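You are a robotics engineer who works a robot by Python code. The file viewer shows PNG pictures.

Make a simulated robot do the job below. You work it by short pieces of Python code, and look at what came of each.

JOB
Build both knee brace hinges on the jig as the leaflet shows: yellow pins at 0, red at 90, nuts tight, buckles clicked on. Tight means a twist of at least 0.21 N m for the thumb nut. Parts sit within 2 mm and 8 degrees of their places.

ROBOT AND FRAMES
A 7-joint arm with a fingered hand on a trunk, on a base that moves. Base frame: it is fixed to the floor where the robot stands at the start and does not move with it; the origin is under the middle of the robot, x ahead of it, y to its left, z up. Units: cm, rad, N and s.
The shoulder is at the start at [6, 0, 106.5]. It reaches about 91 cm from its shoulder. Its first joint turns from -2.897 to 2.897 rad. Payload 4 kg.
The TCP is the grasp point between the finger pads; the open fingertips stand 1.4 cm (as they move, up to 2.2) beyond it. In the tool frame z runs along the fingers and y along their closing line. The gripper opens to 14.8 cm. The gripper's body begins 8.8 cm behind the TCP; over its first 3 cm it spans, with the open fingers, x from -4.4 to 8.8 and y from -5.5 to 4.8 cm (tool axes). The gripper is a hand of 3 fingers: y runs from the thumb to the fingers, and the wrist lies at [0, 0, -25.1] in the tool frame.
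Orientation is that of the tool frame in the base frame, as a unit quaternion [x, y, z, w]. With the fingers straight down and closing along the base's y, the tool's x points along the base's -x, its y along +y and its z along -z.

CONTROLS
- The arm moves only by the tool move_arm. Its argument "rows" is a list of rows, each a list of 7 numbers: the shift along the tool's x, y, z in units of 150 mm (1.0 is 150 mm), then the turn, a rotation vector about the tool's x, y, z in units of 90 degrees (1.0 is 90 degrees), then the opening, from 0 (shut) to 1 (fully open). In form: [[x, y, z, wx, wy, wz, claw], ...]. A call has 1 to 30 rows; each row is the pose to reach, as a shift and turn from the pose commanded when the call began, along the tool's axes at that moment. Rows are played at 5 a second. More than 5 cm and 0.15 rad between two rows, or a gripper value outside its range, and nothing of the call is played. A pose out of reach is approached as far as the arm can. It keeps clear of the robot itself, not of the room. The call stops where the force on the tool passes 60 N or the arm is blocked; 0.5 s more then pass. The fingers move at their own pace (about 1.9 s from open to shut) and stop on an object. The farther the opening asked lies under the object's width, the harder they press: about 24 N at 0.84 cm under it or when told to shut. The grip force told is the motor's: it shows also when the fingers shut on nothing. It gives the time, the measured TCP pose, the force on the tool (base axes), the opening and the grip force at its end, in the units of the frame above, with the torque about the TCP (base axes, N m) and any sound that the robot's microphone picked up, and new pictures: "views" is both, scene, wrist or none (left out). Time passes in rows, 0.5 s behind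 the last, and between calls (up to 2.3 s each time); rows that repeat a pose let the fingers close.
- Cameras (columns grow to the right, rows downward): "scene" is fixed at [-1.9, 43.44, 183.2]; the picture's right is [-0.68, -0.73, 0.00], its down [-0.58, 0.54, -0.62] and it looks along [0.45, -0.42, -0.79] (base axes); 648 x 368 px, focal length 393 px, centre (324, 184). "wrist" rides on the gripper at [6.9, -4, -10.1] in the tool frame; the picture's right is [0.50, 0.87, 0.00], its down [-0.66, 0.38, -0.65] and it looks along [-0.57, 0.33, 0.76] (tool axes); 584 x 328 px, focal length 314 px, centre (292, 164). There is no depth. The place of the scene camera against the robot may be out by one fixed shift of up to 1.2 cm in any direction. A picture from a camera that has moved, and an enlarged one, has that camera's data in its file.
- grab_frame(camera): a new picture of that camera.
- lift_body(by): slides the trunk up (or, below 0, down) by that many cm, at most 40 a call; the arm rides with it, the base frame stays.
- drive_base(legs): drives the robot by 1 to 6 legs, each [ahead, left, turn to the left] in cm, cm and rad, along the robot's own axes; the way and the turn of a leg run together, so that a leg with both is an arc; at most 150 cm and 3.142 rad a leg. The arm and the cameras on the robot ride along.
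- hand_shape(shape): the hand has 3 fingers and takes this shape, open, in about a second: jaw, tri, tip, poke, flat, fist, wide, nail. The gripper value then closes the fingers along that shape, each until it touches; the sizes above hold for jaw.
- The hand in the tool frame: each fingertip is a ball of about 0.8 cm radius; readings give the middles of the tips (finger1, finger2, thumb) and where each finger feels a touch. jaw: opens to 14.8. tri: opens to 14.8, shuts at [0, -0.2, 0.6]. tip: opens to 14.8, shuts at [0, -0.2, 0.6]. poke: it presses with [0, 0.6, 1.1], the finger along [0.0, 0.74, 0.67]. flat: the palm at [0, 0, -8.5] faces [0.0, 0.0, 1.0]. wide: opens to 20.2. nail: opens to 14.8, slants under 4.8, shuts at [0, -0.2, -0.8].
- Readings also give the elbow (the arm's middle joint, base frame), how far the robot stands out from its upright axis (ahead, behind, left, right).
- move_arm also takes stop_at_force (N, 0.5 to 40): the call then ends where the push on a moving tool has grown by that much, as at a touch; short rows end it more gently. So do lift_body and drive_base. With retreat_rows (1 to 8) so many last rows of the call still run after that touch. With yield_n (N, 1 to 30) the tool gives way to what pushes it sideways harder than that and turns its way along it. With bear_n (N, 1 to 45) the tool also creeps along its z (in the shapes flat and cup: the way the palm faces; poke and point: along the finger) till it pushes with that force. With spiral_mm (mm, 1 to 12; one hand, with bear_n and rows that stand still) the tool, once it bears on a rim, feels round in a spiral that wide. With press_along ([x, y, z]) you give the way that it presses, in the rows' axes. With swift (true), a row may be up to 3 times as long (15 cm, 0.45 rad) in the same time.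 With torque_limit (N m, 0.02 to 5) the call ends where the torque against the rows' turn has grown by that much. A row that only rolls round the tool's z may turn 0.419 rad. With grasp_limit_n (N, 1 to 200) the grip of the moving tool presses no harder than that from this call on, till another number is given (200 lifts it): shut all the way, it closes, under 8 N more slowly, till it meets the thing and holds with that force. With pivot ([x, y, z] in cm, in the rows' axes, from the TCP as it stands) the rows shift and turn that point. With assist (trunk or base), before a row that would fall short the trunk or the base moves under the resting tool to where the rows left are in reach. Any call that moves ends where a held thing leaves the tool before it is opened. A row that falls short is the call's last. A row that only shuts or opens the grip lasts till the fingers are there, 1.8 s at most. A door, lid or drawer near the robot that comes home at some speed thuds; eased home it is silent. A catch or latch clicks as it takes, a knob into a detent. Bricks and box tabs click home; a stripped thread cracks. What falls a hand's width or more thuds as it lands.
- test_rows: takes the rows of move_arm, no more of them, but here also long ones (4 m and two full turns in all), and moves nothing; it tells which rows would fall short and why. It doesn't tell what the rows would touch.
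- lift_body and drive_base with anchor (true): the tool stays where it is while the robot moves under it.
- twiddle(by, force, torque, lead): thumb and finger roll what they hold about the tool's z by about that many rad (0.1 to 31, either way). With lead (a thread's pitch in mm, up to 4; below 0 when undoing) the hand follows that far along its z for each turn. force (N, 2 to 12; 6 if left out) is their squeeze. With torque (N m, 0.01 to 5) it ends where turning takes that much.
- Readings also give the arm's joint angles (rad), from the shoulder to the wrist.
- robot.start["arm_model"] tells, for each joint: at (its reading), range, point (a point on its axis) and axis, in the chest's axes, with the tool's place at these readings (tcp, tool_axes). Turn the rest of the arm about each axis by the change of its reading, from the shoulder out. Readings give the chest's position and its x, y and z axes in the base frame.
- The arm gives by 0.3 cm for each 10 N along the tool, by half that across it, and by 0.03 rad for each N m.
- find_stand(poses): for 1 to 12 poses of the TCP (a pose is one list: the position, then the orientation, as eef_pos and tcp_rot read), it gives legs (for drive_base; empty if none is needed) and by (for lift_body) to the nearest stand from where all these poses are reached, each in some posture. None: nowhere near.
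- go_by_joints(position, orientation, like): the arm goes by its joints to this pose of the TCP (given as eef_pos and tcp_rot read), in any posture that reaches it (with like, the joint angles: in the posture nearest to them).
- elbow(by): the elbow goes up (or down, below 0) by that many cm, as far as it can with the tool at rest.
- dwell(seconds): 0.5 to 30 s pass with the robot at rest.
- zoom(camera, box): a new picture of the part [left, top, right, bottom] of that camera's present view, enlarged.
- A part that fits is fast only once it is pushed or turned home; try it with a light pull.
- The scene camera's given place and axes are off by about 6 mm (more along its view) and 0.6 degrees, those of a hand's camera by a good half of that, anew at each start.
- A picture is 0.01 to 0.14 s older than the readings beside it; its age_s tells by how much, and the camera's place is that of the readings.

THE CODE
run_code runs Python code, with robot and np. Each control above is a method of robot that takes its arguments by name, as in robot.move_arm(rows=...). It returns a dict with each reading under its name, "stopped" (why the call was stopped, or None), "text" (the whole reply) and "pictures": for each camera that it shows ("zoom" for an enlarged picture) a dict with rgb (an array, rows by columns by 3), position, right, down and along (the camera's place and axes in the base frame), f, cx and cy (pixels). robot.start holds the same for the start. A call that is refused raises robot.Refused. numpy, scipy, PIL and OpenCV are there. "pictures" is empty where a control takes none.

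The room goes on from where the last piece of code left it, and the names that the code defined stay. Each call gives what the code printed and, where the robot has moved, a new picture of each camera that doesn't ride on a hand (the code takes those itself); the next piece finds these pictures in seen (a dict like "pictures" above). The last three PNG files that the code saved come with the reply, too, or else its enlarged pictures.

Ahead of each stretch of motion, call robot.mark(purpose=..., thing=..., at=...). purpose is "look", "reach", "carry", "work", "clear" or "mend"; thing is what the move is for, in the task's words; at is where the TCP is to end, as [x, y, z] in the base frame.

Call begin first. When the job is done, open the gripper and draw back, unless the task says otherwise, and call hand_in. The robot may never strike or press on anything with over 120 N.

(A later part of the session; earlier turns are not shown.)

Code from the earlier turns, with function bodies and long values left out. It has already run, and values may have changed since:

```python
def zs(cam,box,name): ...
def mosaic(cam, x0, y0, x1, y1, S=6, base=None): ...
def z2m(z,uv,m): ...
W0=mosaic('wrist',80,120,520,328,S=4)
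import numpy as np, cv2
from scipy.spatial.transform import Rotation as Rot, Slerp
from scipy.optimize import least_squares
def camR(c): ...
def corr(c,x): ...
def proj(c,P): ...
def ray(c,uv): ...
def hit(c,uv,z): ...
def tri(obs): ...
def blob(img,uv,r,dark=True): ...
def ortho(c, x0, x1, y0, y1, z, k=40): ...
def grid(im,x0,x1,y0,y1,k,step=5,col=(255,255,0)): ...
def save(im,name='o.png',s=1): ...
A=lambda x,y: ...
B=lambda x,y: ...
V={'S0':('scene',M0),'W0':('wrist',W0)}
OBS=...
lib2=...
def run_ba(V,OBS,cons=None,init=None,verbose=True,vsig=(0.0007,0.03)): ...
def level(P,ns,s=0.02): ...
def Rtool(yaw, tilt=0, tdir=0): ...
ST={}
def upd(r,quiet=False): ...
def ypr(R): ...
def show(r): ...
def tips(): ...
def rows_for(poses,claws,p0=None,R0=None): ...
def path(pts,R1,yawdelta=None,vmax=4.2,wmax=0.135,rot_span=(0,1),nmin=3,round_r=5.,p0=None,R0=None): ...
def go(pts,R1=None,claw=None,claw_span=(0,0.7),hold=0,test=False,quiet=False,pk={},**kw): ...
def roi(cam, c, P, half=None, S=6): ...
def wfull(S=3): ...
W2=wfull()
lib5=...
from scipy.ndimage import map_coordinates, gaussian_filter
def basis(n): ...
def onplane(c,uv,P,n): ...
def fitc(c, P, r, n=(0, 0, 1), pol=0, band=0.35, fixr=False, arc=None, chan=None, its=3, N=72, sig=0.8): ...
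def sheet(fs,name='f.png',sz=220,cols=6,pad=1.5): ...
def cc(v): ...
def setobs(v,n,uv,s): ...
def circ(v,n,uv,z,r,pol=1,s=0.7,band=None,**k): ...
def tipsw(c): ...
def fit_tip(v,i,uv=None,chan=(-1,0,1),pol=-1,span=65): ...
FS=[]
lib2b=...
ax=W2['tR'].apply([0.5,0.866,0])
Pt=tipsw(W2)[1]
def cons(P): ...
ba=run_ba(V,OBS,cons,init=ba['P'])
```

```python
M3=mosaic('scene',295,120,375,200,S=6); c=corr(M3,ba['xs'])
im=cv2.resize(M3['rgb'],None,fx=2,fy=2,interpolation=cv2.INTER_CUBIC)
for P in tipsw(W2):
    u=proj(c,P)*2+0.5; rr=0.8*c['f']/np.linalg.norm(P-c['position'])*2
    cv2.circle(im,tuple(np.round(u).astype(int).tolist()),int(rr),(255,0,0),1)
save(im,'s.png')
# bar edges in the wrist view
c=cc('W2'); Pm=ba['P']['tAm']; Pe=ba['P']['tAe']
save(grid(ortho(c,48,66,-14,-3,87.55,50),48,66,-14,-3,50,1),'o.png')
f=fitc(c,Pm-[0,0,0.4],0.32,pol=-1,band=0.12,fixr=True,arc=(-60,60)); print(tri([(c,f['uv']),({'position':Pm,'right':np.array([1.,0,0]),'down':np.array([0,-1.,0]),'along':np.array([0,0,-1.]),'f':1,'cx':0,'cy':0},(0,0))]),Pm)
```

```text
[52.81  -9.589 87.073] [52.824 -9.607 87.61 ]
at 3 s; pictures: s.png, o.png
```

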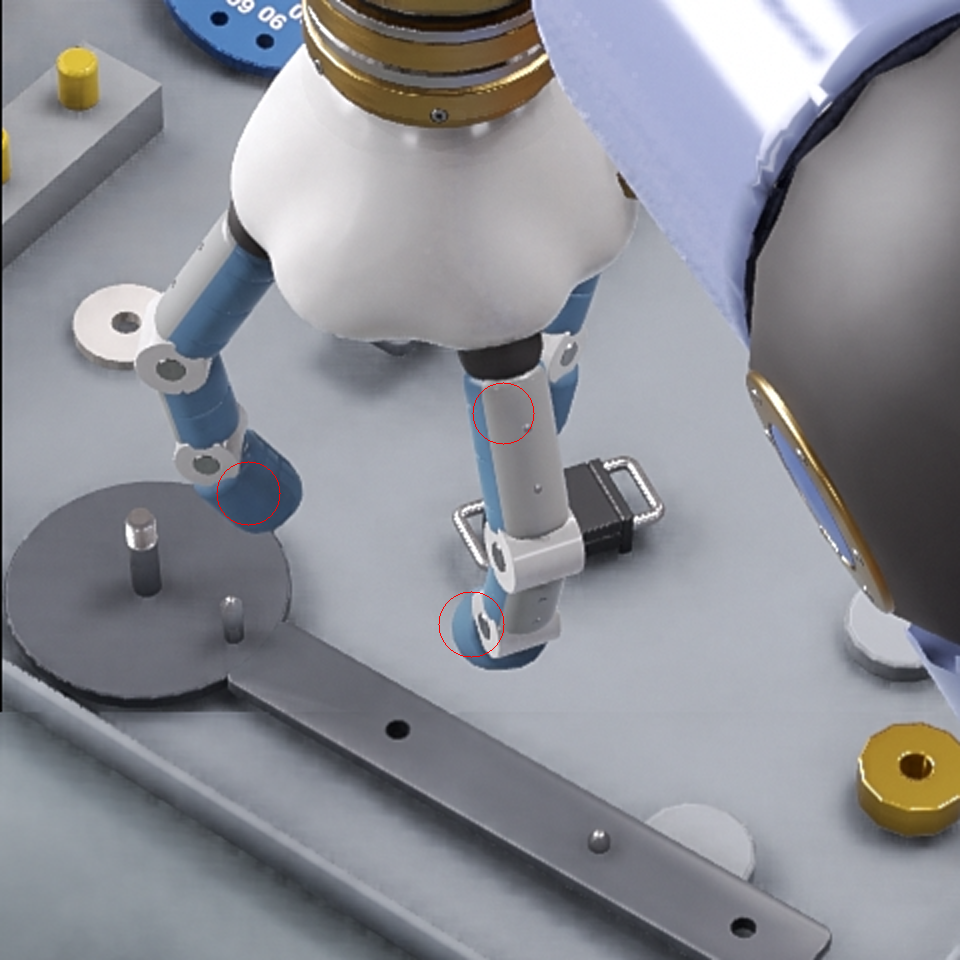

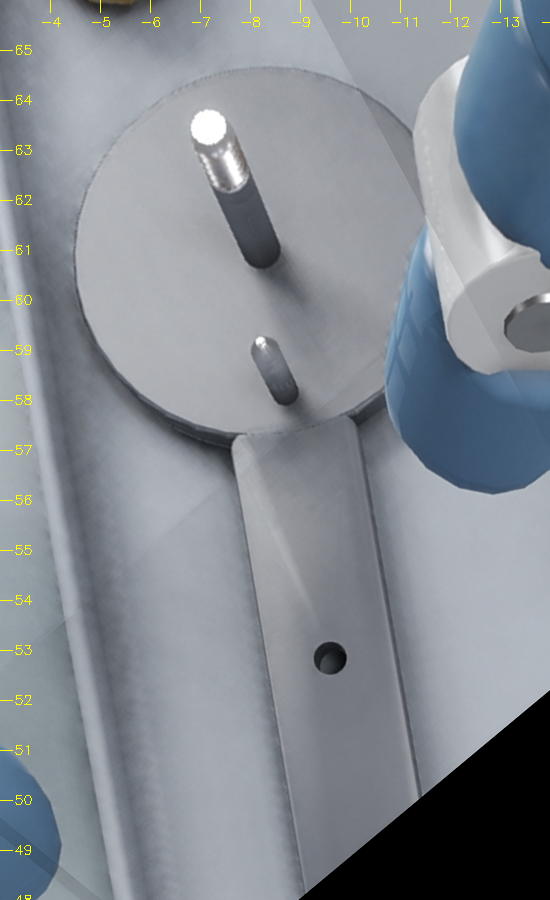

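```python
Rg=Rtool(9.9,2.3,189.9)
robot.mark(purpose='reach',thing='thigh bar',at=[52.71,-8.94,88.2])
r=go([52.75,-8.94,89.2],Rg,pk=dict(vmax=3)); tips()
W3=wfull(); V['W3']=('wrist',W3); FS=[]
c=cc('W3')
circ('W3','tAm',proj(c,ba['P']['tAm']),87.61,0.32)
circ('W3','tAb',proj(c,ba['P']['tAb']),90.14,0.30,pol=-1,band=0.2)
sheet(FS); save(W3['rgb'],'w.png',0.6)
print(proj(c,ba['P']['tAm']),proj(c,ba['P']['tAb']))
```

```text
t 4.4 p [52.9, -8.79, 89.33] yaw,tilt 10.33 [-1.8  -0.39] F [-0.2, 0.5, -0.7] T [0.0, -0.03, -0.04] w 6.29 gf 0.1 stop None {"joints allow a turn about the tool's z of": [5.76, -1.92]}
tips [[3.45, 2.02, 0.6], [-3.42, 1.99, 0.59], [0.0, -3.95, 0.52]] q [-0.298, 0.679, -0.667, 1.7, 0.475, 0.965, -2.295] chest [0.08, -0.02, 106.49]
W3 tAm [856.597 344.522] r 0.325 rms 0.16
W3 tAb [618.55  793.512] r 0.291 rms 0.26
[849.235 350.693] [612.055 801.672]
at 4 s; pictures: scene, f.png, w.png
```

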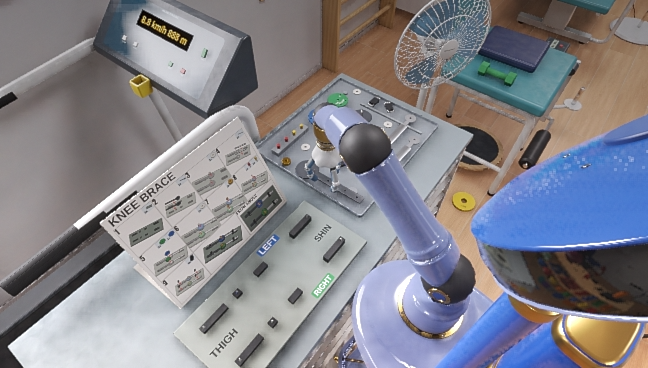

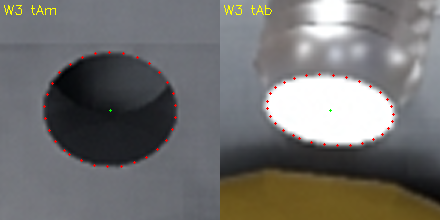

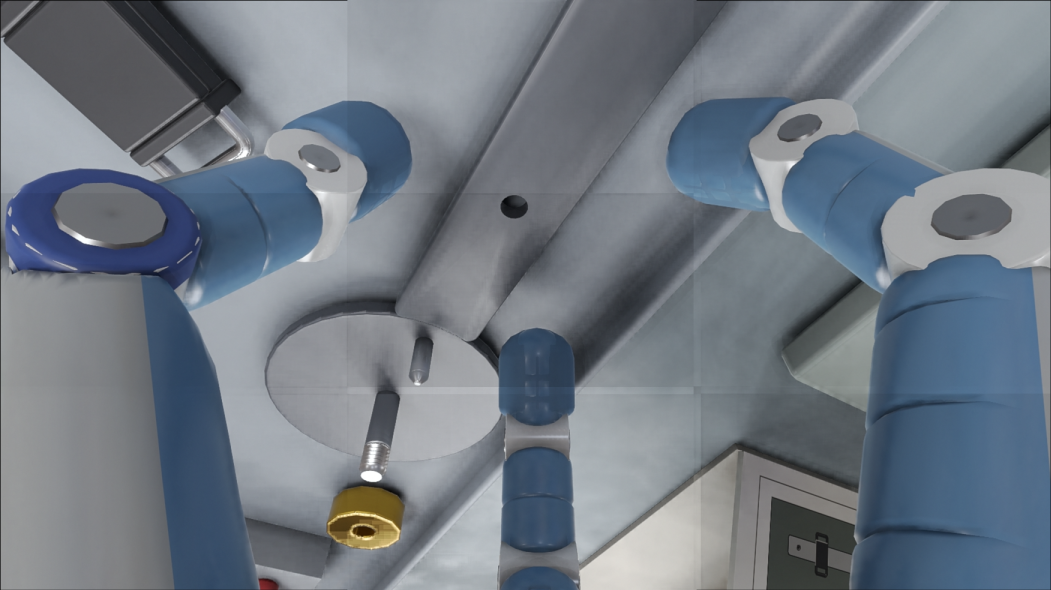

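```python
W0['tp']=np.array(robot.start['eef_pos']); W0['tR']=Rot.from_quat(robot.start['tcp_rot'])
for W in (W0,W2,W3):
    print(W['tR'].inv().apply(W['position']-W['tp']),(W['tR'].inv()*Rot.from_matrix(camR(W))).as_rotvec(degrees=True))
am=robot.start['arm_model']
def fk(q,chest=(0.07,-0.04,106.51),Rc=np.eye(3)):
    R=Rot.identity(); t=np.zeros(3)
    for i in range(7):
        a=np.array(am['axis'][i]);a/=np.linalg.norm(a); p=np.array(am['point'][i]); Ri=Rot.from_rotvec(a*(q[i]-am['at'][i]))
        t=t+R.apply(p-Ri.apply(p)); R=R*Ri
    return Rc@(R.apply(am['tcp'])+t)+chest, Rot.from_matrix(Rc)*R*Rot.from_matrix(np.array(am['tool_axes']).T)
for q,W in (([-0.175,-0.447,-0.972,2.011,-0.37,1.407,-2.255],W0),([-0.351,0.522,-0.744,1.662,0.382,1.117,-2.244],W2),(ST['r']['joint angles'],W3)):
    p,R=fk(q); print(p,ypr(R),W['tp'],ypr(W['tR']))
print(ST['r']['text'])
c=robot.grab_frame(camera='wrist'); print(c.keys(), {k:v for k,v in c['pictures']['wrist'].items() if k!='rgb'}, W3['position'])
```

```text
[  6.95  -3.99 -10.21] [-36.969 -21.43   57.317]
[  6.858  -3.997 -10.131] [-36.98  -21.264  57.207]
[  6.967  -3.934 -10.006] [-36.869 -21.317  57.561]
[ 18.404 -26.747 110.76 ] (np.float64(-0.03), array([-0.02,  0.04])) [ 18.36 -26.68 110.61] (np.float64(-0.0), array([0., 0.]))
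[52.064 -9.244 97.96 ] (np.float64(9.95), array([-0.44, -0.02])) [52.1  -9.11 97.94] (np.float64(9.98), array([-0.34, -0.03]))
[52.863 -8.982 89.387] (np.float64(10.02), array([-1.86, -0.32])) [52.9  -8.79 89.33] (np.float64(10.33), array([-1.8 , -0.39]))
clock: 4.4
eef_pos: [52.9, -8.79, 89.33]
tcp_rot: [-0.09, 0.996, -0.002, -0.016]
wrist_force: [-0.2, 0.5, -0.7]
wrist_torque: [0.0, -0.03, -0.04]
grip_width: 6.29
gripper_force: 0.1
shape: jaw
fingertips: [[3.45, 2.02, 0.6], [-3.42, 1.99, 0.59], [0.0, -3.95, 0.52]]
joint angles: [-0.298, 0.679, -0.667, 1.7, 0.475, 0.965, -2.295]
elbow: [29.01, 4.55, 130.67]
joints allow a turn about the tool's z of: [5.76, -1.92]
trunk travel left (down, up): [-50.0, 9.0]
robot x, y, heading: [-0.02, -0.05, 0.003]
stands out: [59.3, 28.5, 32.5, 26.1]
chest position: [0.08, -0.02, 106.49]
chest axes: [[1.0, 0.0, -0.0001], [0.0, 1.0, -0.0003], [0.0001, 0.0003, 1.0]]
dict_keys(['stopped', 'text', 'taken', 'pictures']) {'position': array([ 47.07, -13.84,  99.56]), 'right': array([-0.644,  0.765,  0.016]), 'down': array([0.6  , 0.492, 0.63 ]), 'along': array([ 0.474,  0.416, -0.776]), 'f': 313.8, 'cx': 292.0, 'cy': 164.0, 'age_s': 0.029} [ 47.07 -13.84  99.56]
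at 4 s; pictures: none, as the robot has not moved
```

```python
FS=[]
c=cc('W3'); circ('W3','n2',(608,886),88.0,0.41,band=0.15)
setobs('W2','tAd',(740,382),1.5); setobs('W3','tAd',(697,636),2.5)
ba=run_ba(V,OBS,cons,init=ba['P'])
for n in ('tAm','tAe','tAb','n2','w2'): print(n,ba['P'][n],ba['SD'][n])
print(ba['xv'])
CT=np.array([6.9,-4,-10.1]); 
a=np.radians(30); rgt=np.array([0.5,0.8660254,0]); 
RC=Rot.from_rotvec(np.mean([(W['tR'].inv()*Rot.from_matrix(camR(W))).as_rotvec() for W in (W0,W2,W3)],0)); print(RC.as_matrix().T)
def tool_from_cam(c):
    R=Rot.from_matrix(camR(c))*RC.inv(); return c['position']-R.apply(CT),R
for W in (W0,W2,W3):
    p,R=tool_from_cam(W); print(p,ypr(R))
```

```text
W3 n2 [605.591 886.028] r 0.441 rms 0.50
cost 29.05577560156031 nobs 81
scene [  0.89   -0.554 -10.198   0.569   0.288  -1.774] [3.169 3.444 2.295 0.455 0.407 0.367]
wrist [-2.189 -2.308  5.27  -0.248 -0.021  0.013] [1.344 1.932 3.179 0.049 0.285 0.286]
 res S0 hL4 [0.274 3.812]
tAm [52.69  -9.626 87.592] [0.223 0.182 0.298]
tAe [ 41.846 -11.515  88.039] [0.23  0.174 0.296]
tAb [61.208 -8.087 90.055] [0.231 0.193 0.298]
n2 [67.916 -5.03  87.936] [0.226 0.201 0.298]
w2 [ 69.13  -14.329  86.918] [0.244 0.205 0.308]
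{'W0': array([-0.   ,  0.   ,  0.   , -0.   , -0.004, -0.001]), 'W2': array([ 0.   ,  0.   , -0.   ,  0.03 , -0.031,  0.019]), 'W3': array([-0.   , -0.   , -0.   , -0.031,  0.036, -0.018])}
[[ 0.5    0.866  0.   ]
 [-0.656  0.378 -0.653]
 [-0.566  0.327  0.757]]
[ 18.326 -26.673 110.73 ] (np.float64(0.01), array([ 0.1 , -0.03]))
[52.125 -9.078 97.972] (np.float64(10.15), array([-0.35, -0.01]))
[52.819 -8.76  89.228] (np.float64(10.15), array([-1.9 , -0.41]))
at 4 s; pictures: none, as the robot has not moved
```

```python
LOG=[]
def upd(r,quiet=False):
    if 'eef_pos' in r:
        ST['r']=r; p=np.array(r['eef_pos'],float); R=Rot.from_quat(r['tcp_rot'])
        c=robot.grab_frame(camera='wrist')['pictures']['wrist']; p2,R2=tool_from_cam(c)
        LOG.append(dict(p=p,R=R,p2=p2,R2=R2,q=np.array(r['joint angles']),chest=np.array(r['chest position']),axes=np.array(r['chest axes']),base=r['robot x, y, heading'],F=r['wrist_force']))
        ST['p']=(p+p2)/2; ST['R']=Rot.concatenate([R,R2]).mean(); ST['cam']=c
        if not quiet: show(r)
    return r
def show(r):
    known=('stopped','text','clock','eef_pos','tcp_rot','wrist_force','wrist_torque','grip_width','gripper_force','shape','fingertips','joint angles','elbow','trunk travel left (down, up)','robot x, y, heading','stands out','chest position','chest axes','pictures',"joints allow a turn about the tool's z of")
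    y,t=ypr(ST['R'])
    print('t',r.get('clock'),'p',ST['p'].round(2),'yaw',y,'tilt',t,'F',r['wrist_force'],'T',r['wrist_torque'],'w',r['grip_width'],'gf',r['gripper_force'],'stop',r['stopped'],{k:v for k,v in r.items() if k not in known} or '')
def grip(w,n=1,**kw):
    c=w/14.8; r=upd(robot.move_arm(rows=[[0,0,0,0,0,0,c]]*n,**kw)); ST['claw']=c; tips(); return r
upd(ST['r'])
r=go([52.7,-8.95,87.7],ST['R'],pk=dict(vmax=0.4),stop_at_force=2.5); tips(); print(r['text'][:300])
```

```text
t 4.4 p [52.86 -8.77 89.28] yaw 10.24 tilt [-1.85 -0.4 ] F [-0.2, 0.5, -0.7] T [0.0, -0.03, -0.04] w 6.29 gf 0.1 stop None 
t 6.1 p [52.62 -9.02 88.05] yaw 10.06 tilt [-1.59 -0.26] F [0.2, 0.4, 2.5] T [0.09, -0.09, 0.02] w 6.23 gf 0.1 stop stopped in row 6: the force on the tool changed by as much as was asked; the commanded pose now lies on the row's line, as far along as the tool got {'touch': [None, [-3.58, 1.6, 1.48], None], 'stopped in row 6': "the force on the tool changed by as much as was asked; the commanded pose now lies on the row's line, as far along as the tool got"}
tips [[3.45, 2.02, 0.6], [-3.27, 1.95, 0.56], [0.0, -3.95, 0.52]] q [-0.284, 0.693, -0.649, 1.717, 0.487, 0.93, -2.309] chest [0.07, -0.04, 106.49]
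clock: 6.1
eef_pos: [52.64, -9.1, 88.03]
tcp_rot: [-0.088, 0.996, -0.001, -0.014]
wrist_force: [0.2, 0.4, 2.5]
wrist_torque: [0.09, -0.09, 0.02]
grip_width: 6.23
gripper_force: 0.1
shape: jaw
fingertips: [[3.45, 2.02, 0.6], [-3.27, 1.95, 0.56], [0.0, -3.95, 0.52]]
touch: [-, [-3.58, 1.6, 1.48], -]
j
at 6 s; pictures: scene
```

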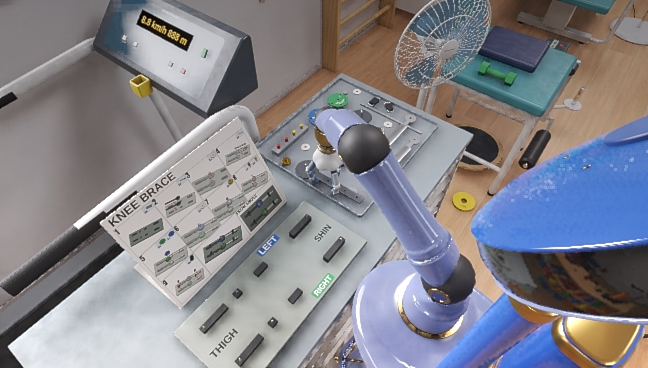

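```python
r=upd(robot.move_arm(rows=[[0,0.08/15,-0.1/15,0,0,0,5.8/14.8],[0,0.08/15,-0.1/15,0,0,0,0]],grasp_limit_n=12)); ST['claw']=0; tips()
W4=wfull(); V['W4']=('wrist',W4); save(W4['rgb'],'w.png',0.6)
```

```text
t 7.4 p [52.6  -8.99 88.26] yaw 10.19 tilt [-1.67 -0.47] F [0.4, 0.5, 5.3] T [-0.07, -0.03, 0.01] w 3.8 gf 5.0 stop None {'touch': [[1.66, 0.61, 0.93], [-1.66, 0.53, 0.97], [0.04, -2.03, 0.82]]}
tips [[1.75, 1.1, 0.32], [-1.55, 1.15, 0.2], [-0.01, -2.56, 0.45]] q [-0.29, 0.688, -0.653, 1.717, 0.48, 0.935, -2.304] chest [0.06, -0.04, 106.5]
at 7 s; pictures: scene, w.png
```

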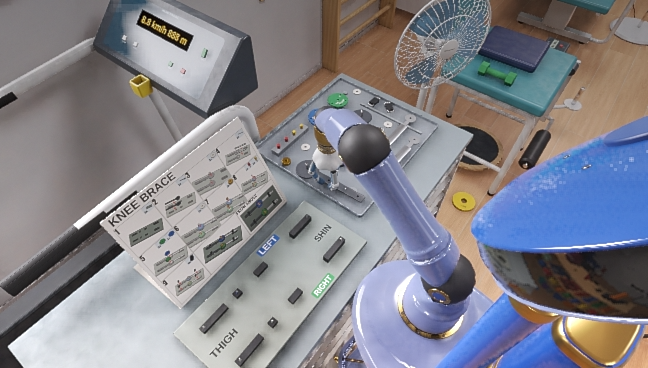

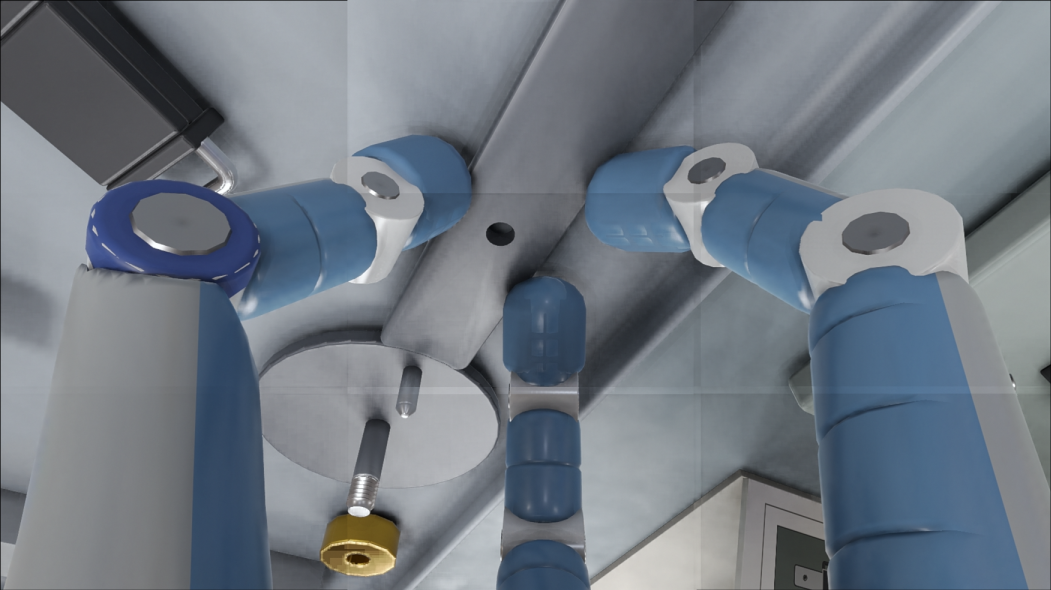

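```python
robot.mark(purpose='mend',thing='thigh bar',at=[52.65,-9.0,93])
r=upd(robot.move_arm(rows=rows_for([(ST['p']+[0,0,0.2],ST['R']),(ST['p']+[0,0,1.5],ST['R']),(ST['p']+[0,0,3.6],ST['R']),(ST['p']+[0,0,4.6],ST['R'])],np.array([5,6,7,8])/14.8)))
r=upd(robot.hand_shape(shape='nail')); ST['claw']=1.0; tips()
robot.mark(purpose='reach',thing='thigh bar',at=[52.65,-9.0,87.2])
r=go([52.65,-9.0,91],Rg,claw=4.8/14.8,claw_span=(0,0.6),pk=dict(nmin=7)); tips()
W5=wfull(); V['W5']=('wrist',W5); save(W5['rgb'],'w.png',0.7)
M3=mosaic('scene',295,130,375,200,S=6); save(M3['rgb'],'s.png',2)
```

```text
t 8.7 p [52.65 -8.92 92.76] yaw 10.2 tilt [-1.68 -0.45] F [0.4, 0.9, 1.3] T [0.02, 0.02, 0.02] w 7.67 gf 0.1 stop None 
t 9.6 p [52.65 -8.92 92.71] yaw 10.21 tilt [-1.71 -0.44] F [-0.2, -0.7, -0.5] T [-0.01, 0.04, 0.03] w 14.03 gf 0.1 stop None 
tips [[6.94, 3.99, 0.66], [-7.07, 4.07, 0.58], [0.01, -8.14, 0.55]] q [-0.307, 0.614, -0.681, 1.677, 0.417, 1.033, -2.258] chest [0.08, -0.04, 106.49]
t 11.5 p [52.62 -8.98 91.02] yaw 9.63 tilt [-2.35 -0.27] F [0.0, 0.5, -0.7] T [0.0, 0.01, 0.01] w 5.46 gf 0.0 stop None 
tips [[2.77, 1.64, -0.66], [-2.79, 1.62, -0.67], [-0.03, -3.29, -0.55]] q [-0.29, 0.648, -0.661, 1.682, 0.433, 1.009, -2.26] chest [0.08, -0.04, 106.49]
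at 12 s; pictures: scene, w.png, s.png
```

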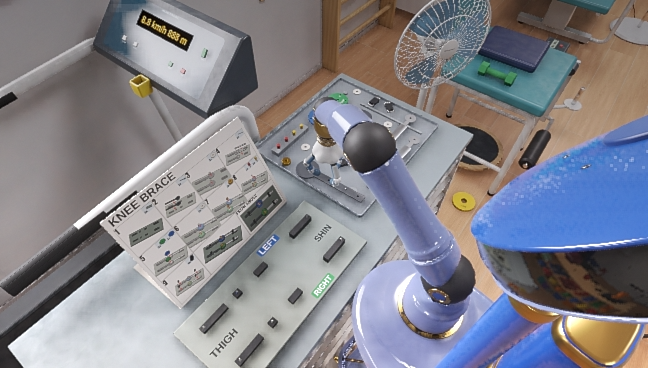

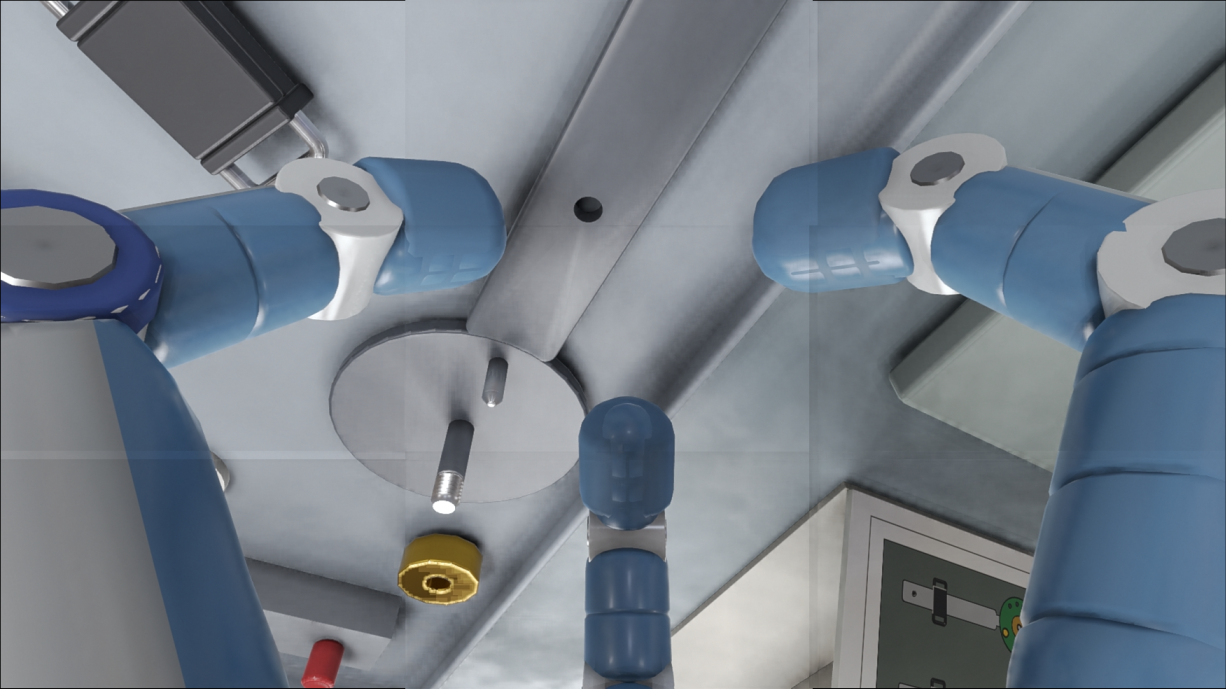

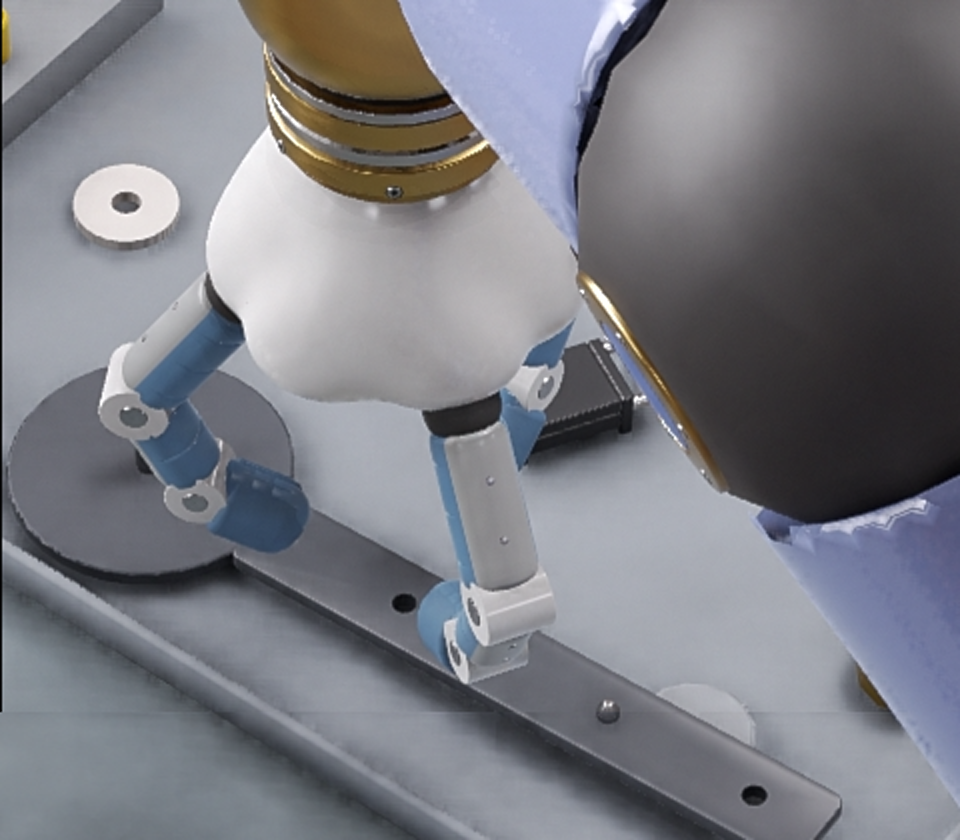

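```python
FS=[]
def auto(v,n,r,pol=1,band=0.25,**k):
    return circ(v,n,proj(cc(v),ba['P'][n]),ba['P'][n][2],r,pol=pol,band=band,**k)
auto('W5','tAm',0.32); auto('W5','tAb',0.3,pol=-1)
print(proj(cc('W5'),ba['P']['tAm']),proj(cc('W5'),ba['P']['tAb']))
r=go([52.6,-8.95,86.4],Rg,pk=dict(vmax=1.0),stop_at_force=2.5); tips()
W6=wfull(); V['W6']=('wrist',W6); save(W6['rgb'],'w.png',0.6)
```

```text
W5 tAm [839.926 299.104] r 0.328 rms 0.19
W5 tAb [633.776 724.162] r 0.297 rms 0.17
[851.873 305.544] [638.921 726.666]
t 13.9 p [52.74 -9.09 86.51] yaw 9.67 tilt [-2.38 -0.21] F [0.5, -0.8, 2.2] T [0.0, -0.06, -0.03] w 4.85 gf 0.0 stop None {'touch': [None, [-2.64, 1.0, -0.02], None]}
tips [[2.85, 1.62, -0.74], [-2.68, 1.58, -0.76], [-0.07, -3.15, -0.78]] q [-0.269, 0.728, -0.632, 1.71, 0.499, 0.915, -2.307] chest [-0.04, 0.04, 106.57]
at 14 s; pictures: scene, w.png
```

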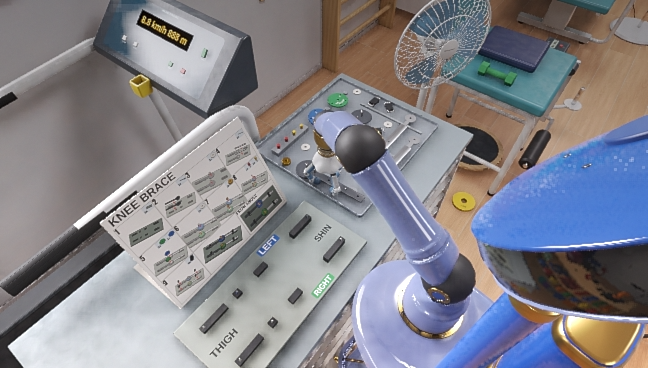

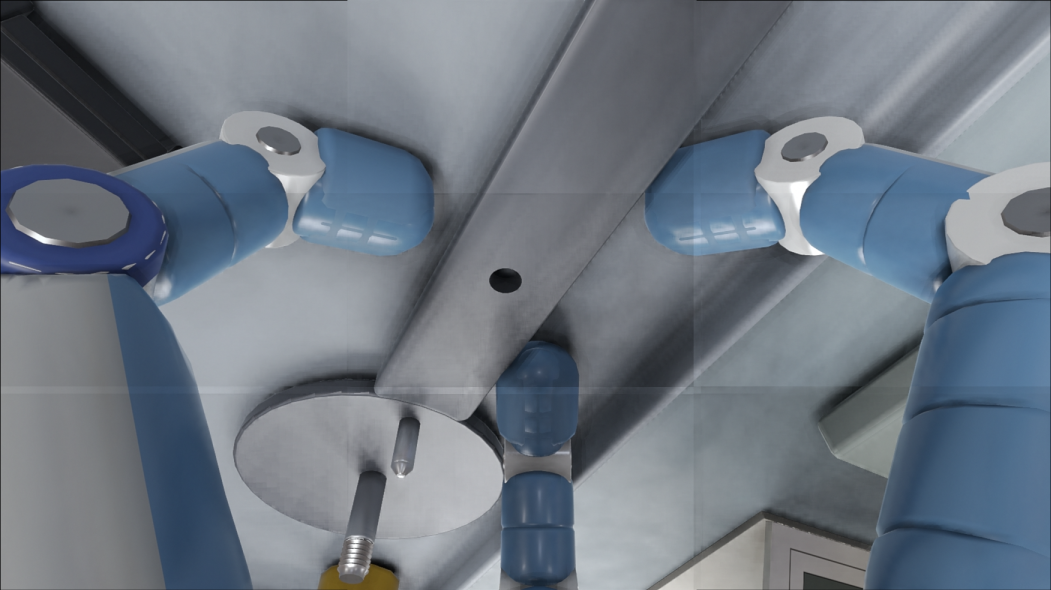

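```python
FS=[]; auto('W6','tAm',0.32)
r=grip(0,grasp_limit_n=10,bear_n=2.5)
W7=wfull(); V['W7']=('wrist',W7); save(W7['rgb'],'w.png',0.6)
```

```text
W6 tAm [842.105 467.732] r 0.326 rms 0.28
t 15.2 p [52.75 -9.08 86.52] yaw 9.68 tilt [-2.37 -0.22] F [0.4, 1.1, 1.9] T [0.0, -0.04, -0.01] w 3.23 gf 0.0 stop None {'touch': [None, [-1.66, 0.55, -0.38], [-0.03, -2.12, -0.76]]}
tips [[2.15, 1.14, -0.82], [-1.76, 1.09, -0.81], [0.02, -2.83, -0.83]] q [-0.269, 0.728, -0.632, 1.71, 0.499, 0.915, -2.307] chest [-0.04, 0.05, 106.57]
at 15 s; pictures: scene, w.png
```

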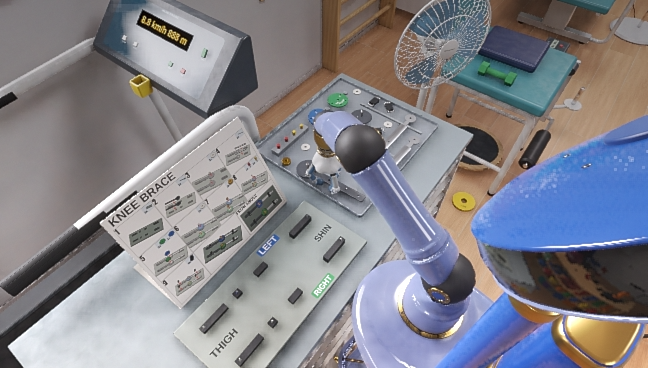

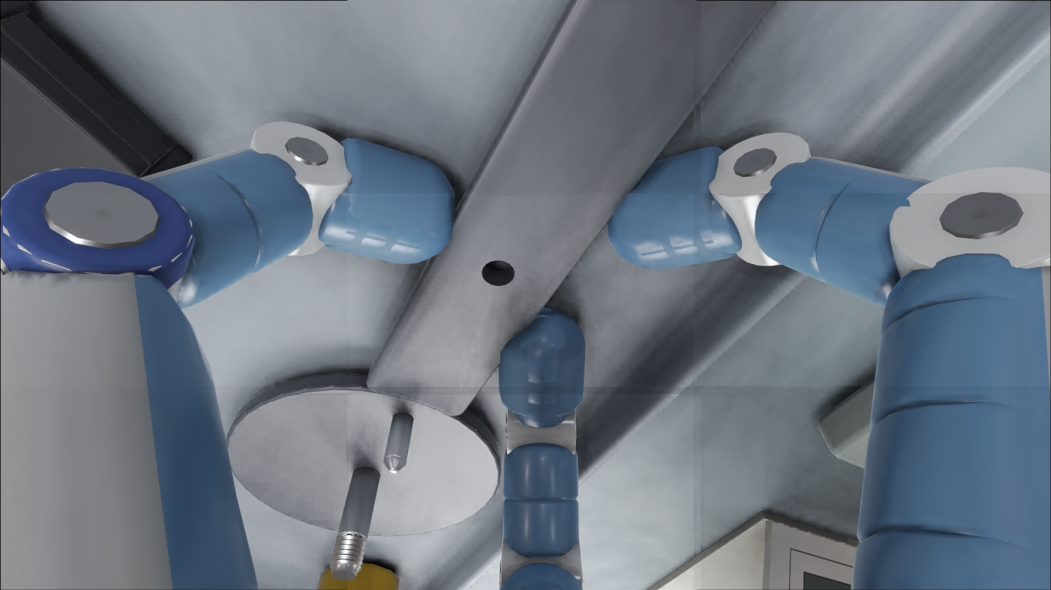

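```python
r=upd(robot.dwell(seconds=0.5)); tips()
W7=wfull(); V['W7']=('wrist',W7); save(W7['rgb'],'w.png',0.6)
```

```text
t 15.7 p [52.77 -9.07 86.56] yaw 9.67 tilt [-2.29 -0.26] F [1.1, 1.4, 3.2] T [0.05, -0.03, 0.0] w 2.96 gf 0.0 stop None {'mean force': [1.09, 0.92, 3.01], 'touch': [None, [-1.38, 0.52, -0.32], [0.05, -2.2, -0.75]]}
tips [[2.15, 1.14, -0.82], [-1.39, 1.0, -0.67], [0.0, -2.93, -0.62]] q [-0.269, 0.726, -0.632, 1.709, 0.499, 0.915, -2.307] chest [-0.04, 0.05, 106.57]
at 16 s; pictures: scene, w.png
```

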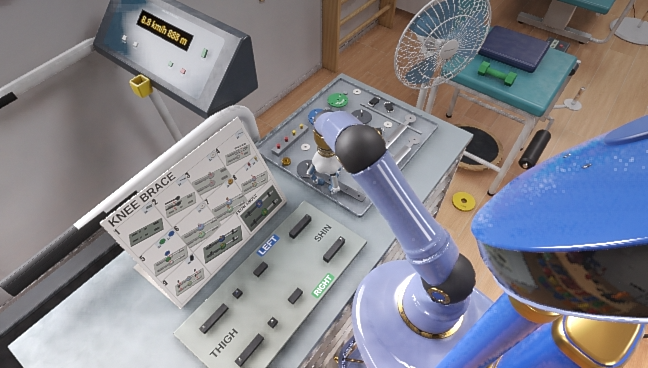

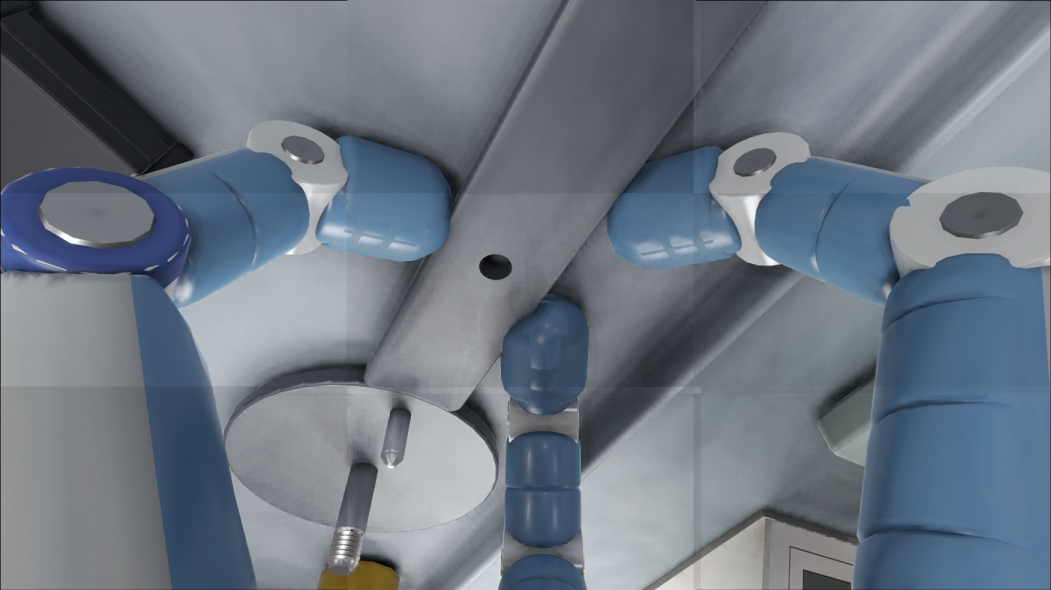

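```python
r=upd(robot.move_arm(rows=[[0,0,-0.05/15,0,0,0,0],[0,0,-0.1/15,0,0,0,0],[0,0,-0.1/15,0,0,0,0]])); tips()
W7=wfull(); V['W7']=('wrist',W7); save(W7['rgb'],'w.png',0.6)
```

```text
t 16.8 p [52.76 -9.24 86.54] yaw 9.63 tilt [-2.4  -0.45] F [-0.2, 0.1, 1.4] T [-0.07, 0.0, -0.01] w 3.2 gf 9.7 stop None {'touch': [None, [-0.56, 0.02, -0.78], [-0.12, -2.71, -0.5]]}
tips [[1.72, 0.96, -0.98], [-0.59, 0.63, -0.74], [0.03, -3.18, -0.73]] q [-0.271, 0.728, -0.632, 1.71, 0.497, 0.915, -2.306] chest [-0.03, 0.03, 106.56]
at 17 s; pictures: scene, w.png
```

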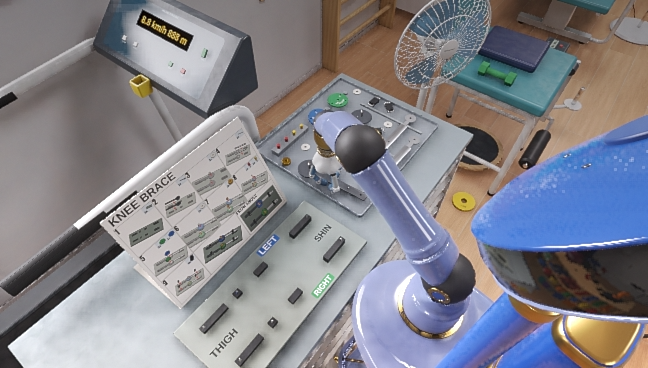

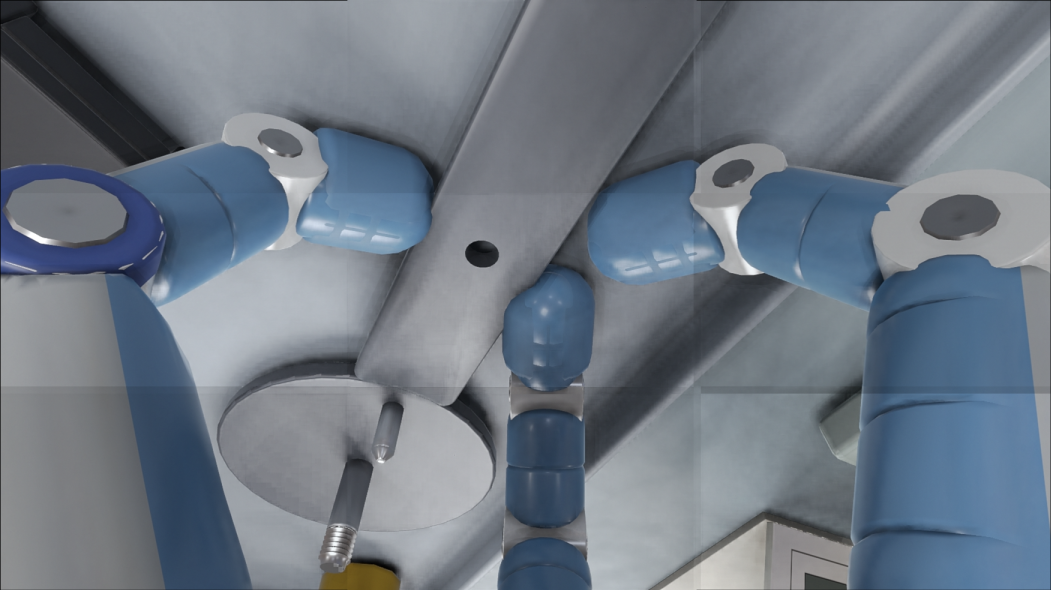

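```python
M3=mosaic('scene',290,135,375,205,S=6); save(M3['rgb'],'s.png',2)
FS=[]; c=cc('W7')
f1=fitc(c,hit(c,(803,423),87.7),0.32,pol=1,band=0.2); print(f1['uv'],f1['r'])
save(W7['rgb'][250:984,330:1250],'w.png',1.3)
```

```text
[803.044 423.371] 0.32689895528793494
at 17 s; pictures: s.png, w.png
```

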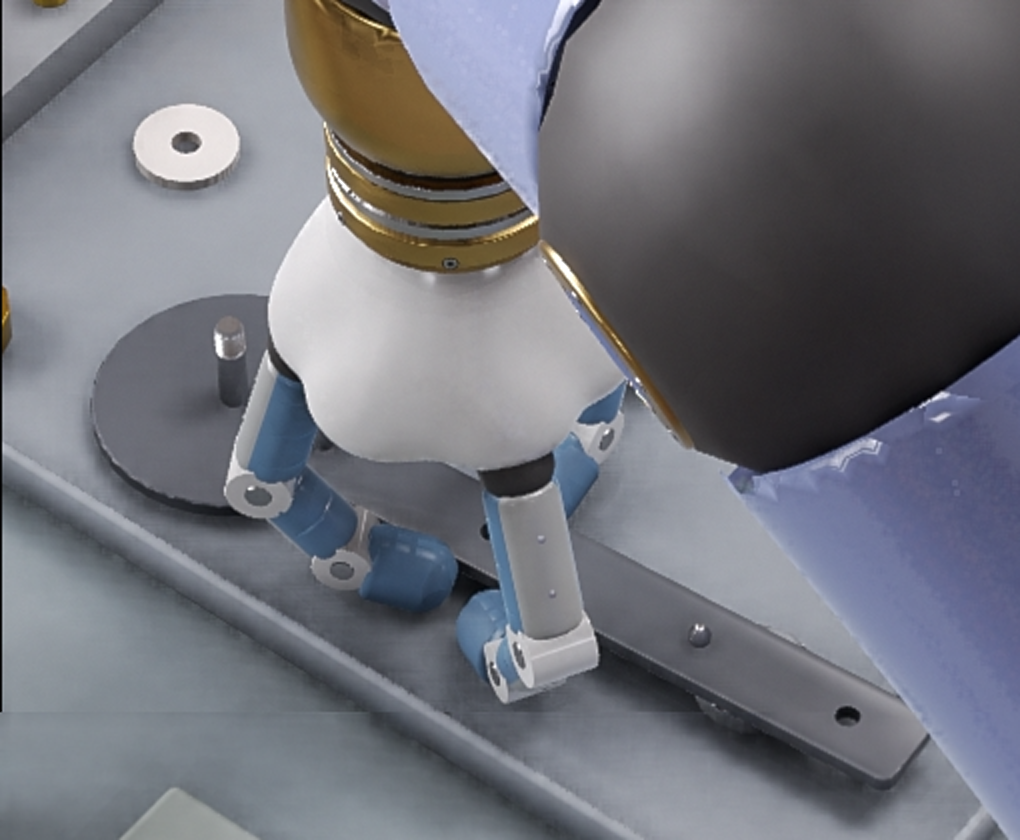

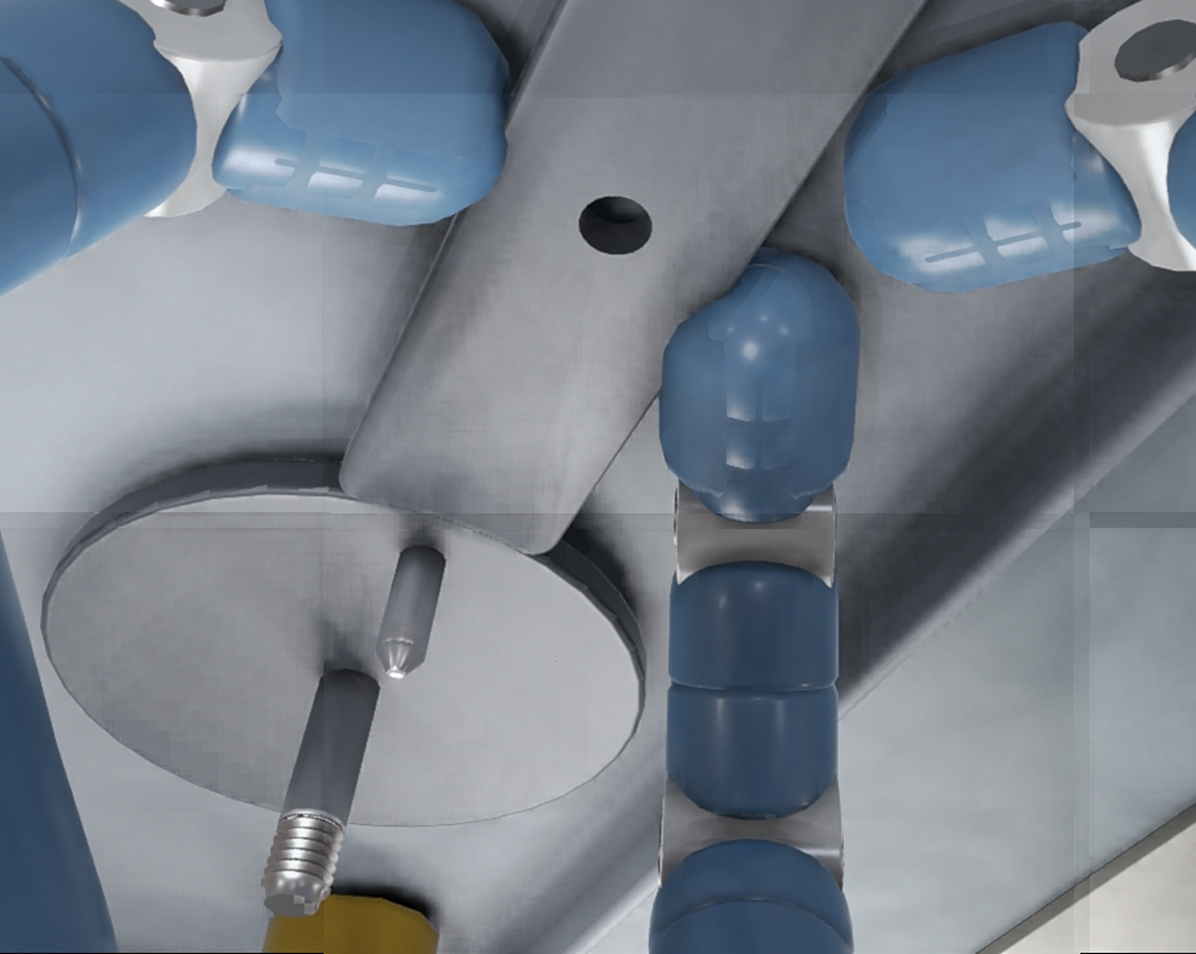

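```python
robot.mark(purpose='mend',thing='thigh bar',at=[52.75,-9.6,86.7])
r=upd(robot.move_arm(rows=[[0,-0.15/15,-0.05/15,0,0,0,4.0/14.8],[0,-0.3/15,-0.15/15,0,0,0,4.8/14.8],[0,-0.3/15,-0.15/15,0,0,0,4.8/14.8]])); ST['claw']=4.8/14.8; tips()
W8=wfull(); V['W8']=('wrist',W8); save(W8['rgb'],'w.png',0.6)
M4=mosaic('scene',290,135,375,205,S=6); V['S4']=('scene',M4); save(M4['rgb'],'s.png',1)
```

```text
t 17.9 p [52.71 -9.49 86.77] yaw 9.63 tilt [-2.38 -0.31] F [-1.0, 0.1, -0.3] T [-0.03, 0.0, -0.02] w 4.89 gf 0.0 stop None 
tips [[2.74, 1.61, -0.78], [-2.88, 1.64, -0.81], [-0.02, -3.18, -0.75]] q [-0.264, 0.726, -0.632, 1.703, 0.494, 0.922, -2.309] chest [-0.03, 0.04, 106.57]
at 18 s; pictures: scene, w.png, s.png
```

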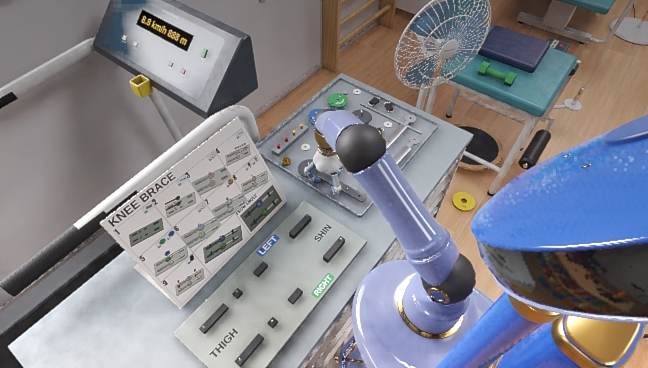

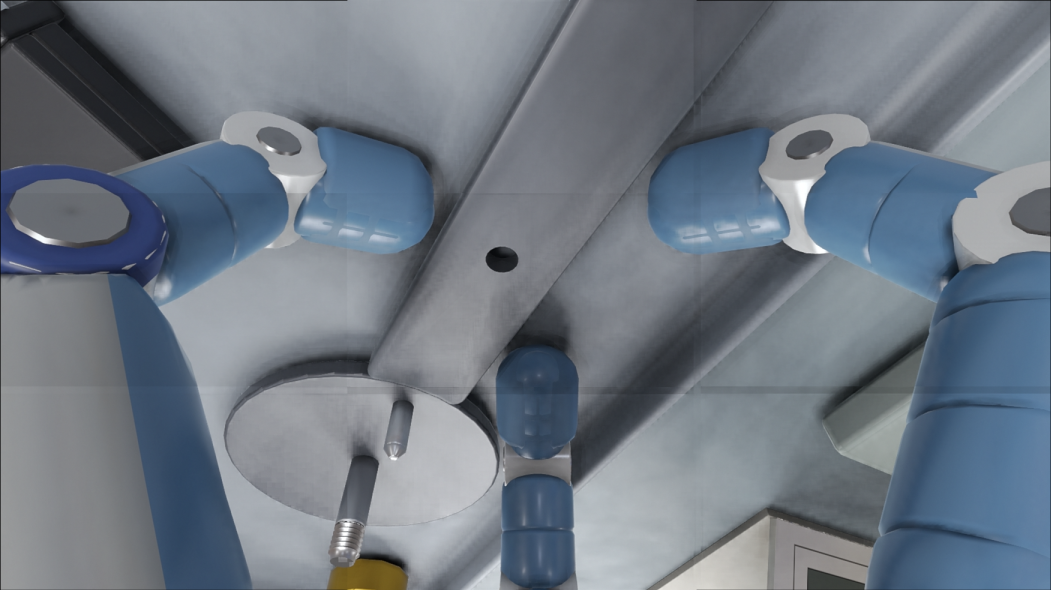

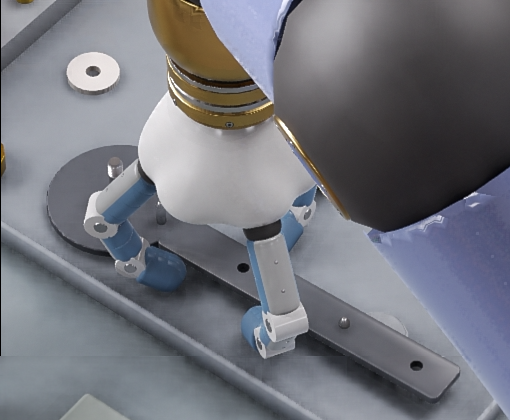

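```python
def cons(P):
    r=level(P,['sR1','sR2','sR3','sR4','sL1','sL2','sL3'])+level(P,['hL1','hL2','hL3','hL4'])+level(P,['n1','n2'])+level(P,['pR1','pR2','pY1','pY2'])
    r.append((P['tAm'][2]-0.5-(P['tAe'][2]-P['tAm'][2])*12.4/11-86.45)/0.07)
    return r
OBS[:]=[o for o in OBS if not (o[0]=='W6')]
FS=[]
ba=run_ba(V,OBS,cons,init=ba['P'],vsig=(0.0015,0.05))
circ('W8','tAm2',(836,432),87.5,0.32,band=0.2); circ('S4','tAm2',(243,268),87.5,0.32,band=0.2); circ('S4','tAe2',(417,366),87.95,0.32,band=0.2)
ba=run_ba(V,OBS,lambda P:cons(P)+[(P['tAe2'][2]-P['tAe'][2])/0.03],init=ba['P'],vsig=(0.0015,0.05))
for n in ('tAm','tAe','tAm2','tAe2','tAb','w2','hL1','sL1'): print(n,ba['P'][n],ba['SD'][n])
print(ba['xv'])
d=ba['P']['tAm2']-ba['P']['tAe2']; print(np.degrees(np.arctan2(d[1],d[0])),np.linalg.norm(d))
print('in tool',ST['R'].inv().apply(ba['P']['tAm2']-ST['p']))
```

```text
cost 36.380832587623274 nobs 83
scene [  2.765  -0.847 -10.321   0.632   0.535  -1.548] [3.338 3.573 2.534 0.472 0.416 0.35 ]
wrist [-2.063 -4.507  4.085 -0.216 -0.072  0.12 ] [2.019 2.572 3.404 0.056 0.234 0.209]
W8 tAm2 [836.321 432.462] r 0.330 rms 0.24
S4 tAm2 [242.84  267.325] r 0.315 rms 0.06
S4 tAe2 [416.035 365.349] r 0.319 rms 0.11
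cost 36.407185558372014 nobs 86
scene [  2.671  -0.789 -10.329   0.63    0.527  -1.544] [3.312 3.563 2.536 0.472 0.414 0.349]
wrist [-1.984 -4.391  4.172 -0.217 -0.072  0.116] [1.989 2.516 3.387 0.056 0.234 0.208]
tAm [52.723 -9.693 87.475] [0.228 0.188 0.091]
tAe [ 41.867 -11.568  87.937] [0.234 0.18  0.136]
tAm2 [ 52.558 -10.574  87.468] [0.236 0.186 0.14 ]
tAe2 [ 41.719 -12.478  87.937] [0.237 0.186 0.139]
tAb [61.203 -8.132 89.971] [0.236 0.199 0.121]
w2 [ 69.149 -14.391  86.826] [0.249 0.211 0.127]
hL1 [43.059 22.706 88.982] [0.219 0.208 0.167]
sL1 [46.562  4.377 89.802] [0.226 0.194 0.138]
{'W0': array([ 0.   ,  0.   ,  0.001, -0.002, -0.008,  0.004]), 'W2': array([ 0.001, -0.   , -0.001,  0.005, -0.055,  0.019]), 'W3': array([-0.001, -0.001, -0.002, -0.09 ,  0.003, -0.033]), 'W5': array([-0.001,  0.   ,  0.003,  0.086,  0.05 ,  0.011]), 'W8': array([-0.   , -0.   , -0.   , -0.004,  0.006,  0.   ])}
9.964456105476266 11.01504154739468
in tool [ 0.366 -1.043 -0.681]
at 18 s; pictures: none, as the robot has not moved
```

```python
sh=np.array([0,-0.3,0.2])/15
r=upd(robot.move_arm(rows=[[*(sh*0.6),0,0,0,4.6/14.8],[*sh,0,0,0,4.2/14.8],[*sh,0,0,0,3.7/14.8],[*sh,0,0,0,3.3/14.8],[*sh,0,0,0,2.9/14.8],[*sh,0,0,0,2.9/14.8],[*sh,0,0,0,2.9/14.8]],grasp_limit_n=10)); ST['claw']=2.9/14.8; tips()
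W9=wfull(); V['W9']=('wrist',W9); save(W9['rgb'],'w.png',0.6)
```

```text
t 19.9 p [52.87 -9.73 86.52] yaw 9.74 tilt [-2.35 -0.36] F [1.0, -0.5, 1.1] T [0.01, -0.03, -0.03] w 3.17 gf 9.2 stop None {'mean force': [0.19, 0.04, 0.64], 'touch': [[1.62, 0.6, -0.88], [-1.65, 0.67, -0.89], [-0.05, -1.99, -0.81]]}
tips [[1.58, 1.2, -1.1], [-1.72, 1.14, -0.99], [0.0, -2.49, -0.79]] q [-0.253, 0.731, -0.628, 1.698, 0.496, 0.92, -2.316] chest [-0.03, 0.03, 106.57]
at 20 s; pictures: scene, w.png
```

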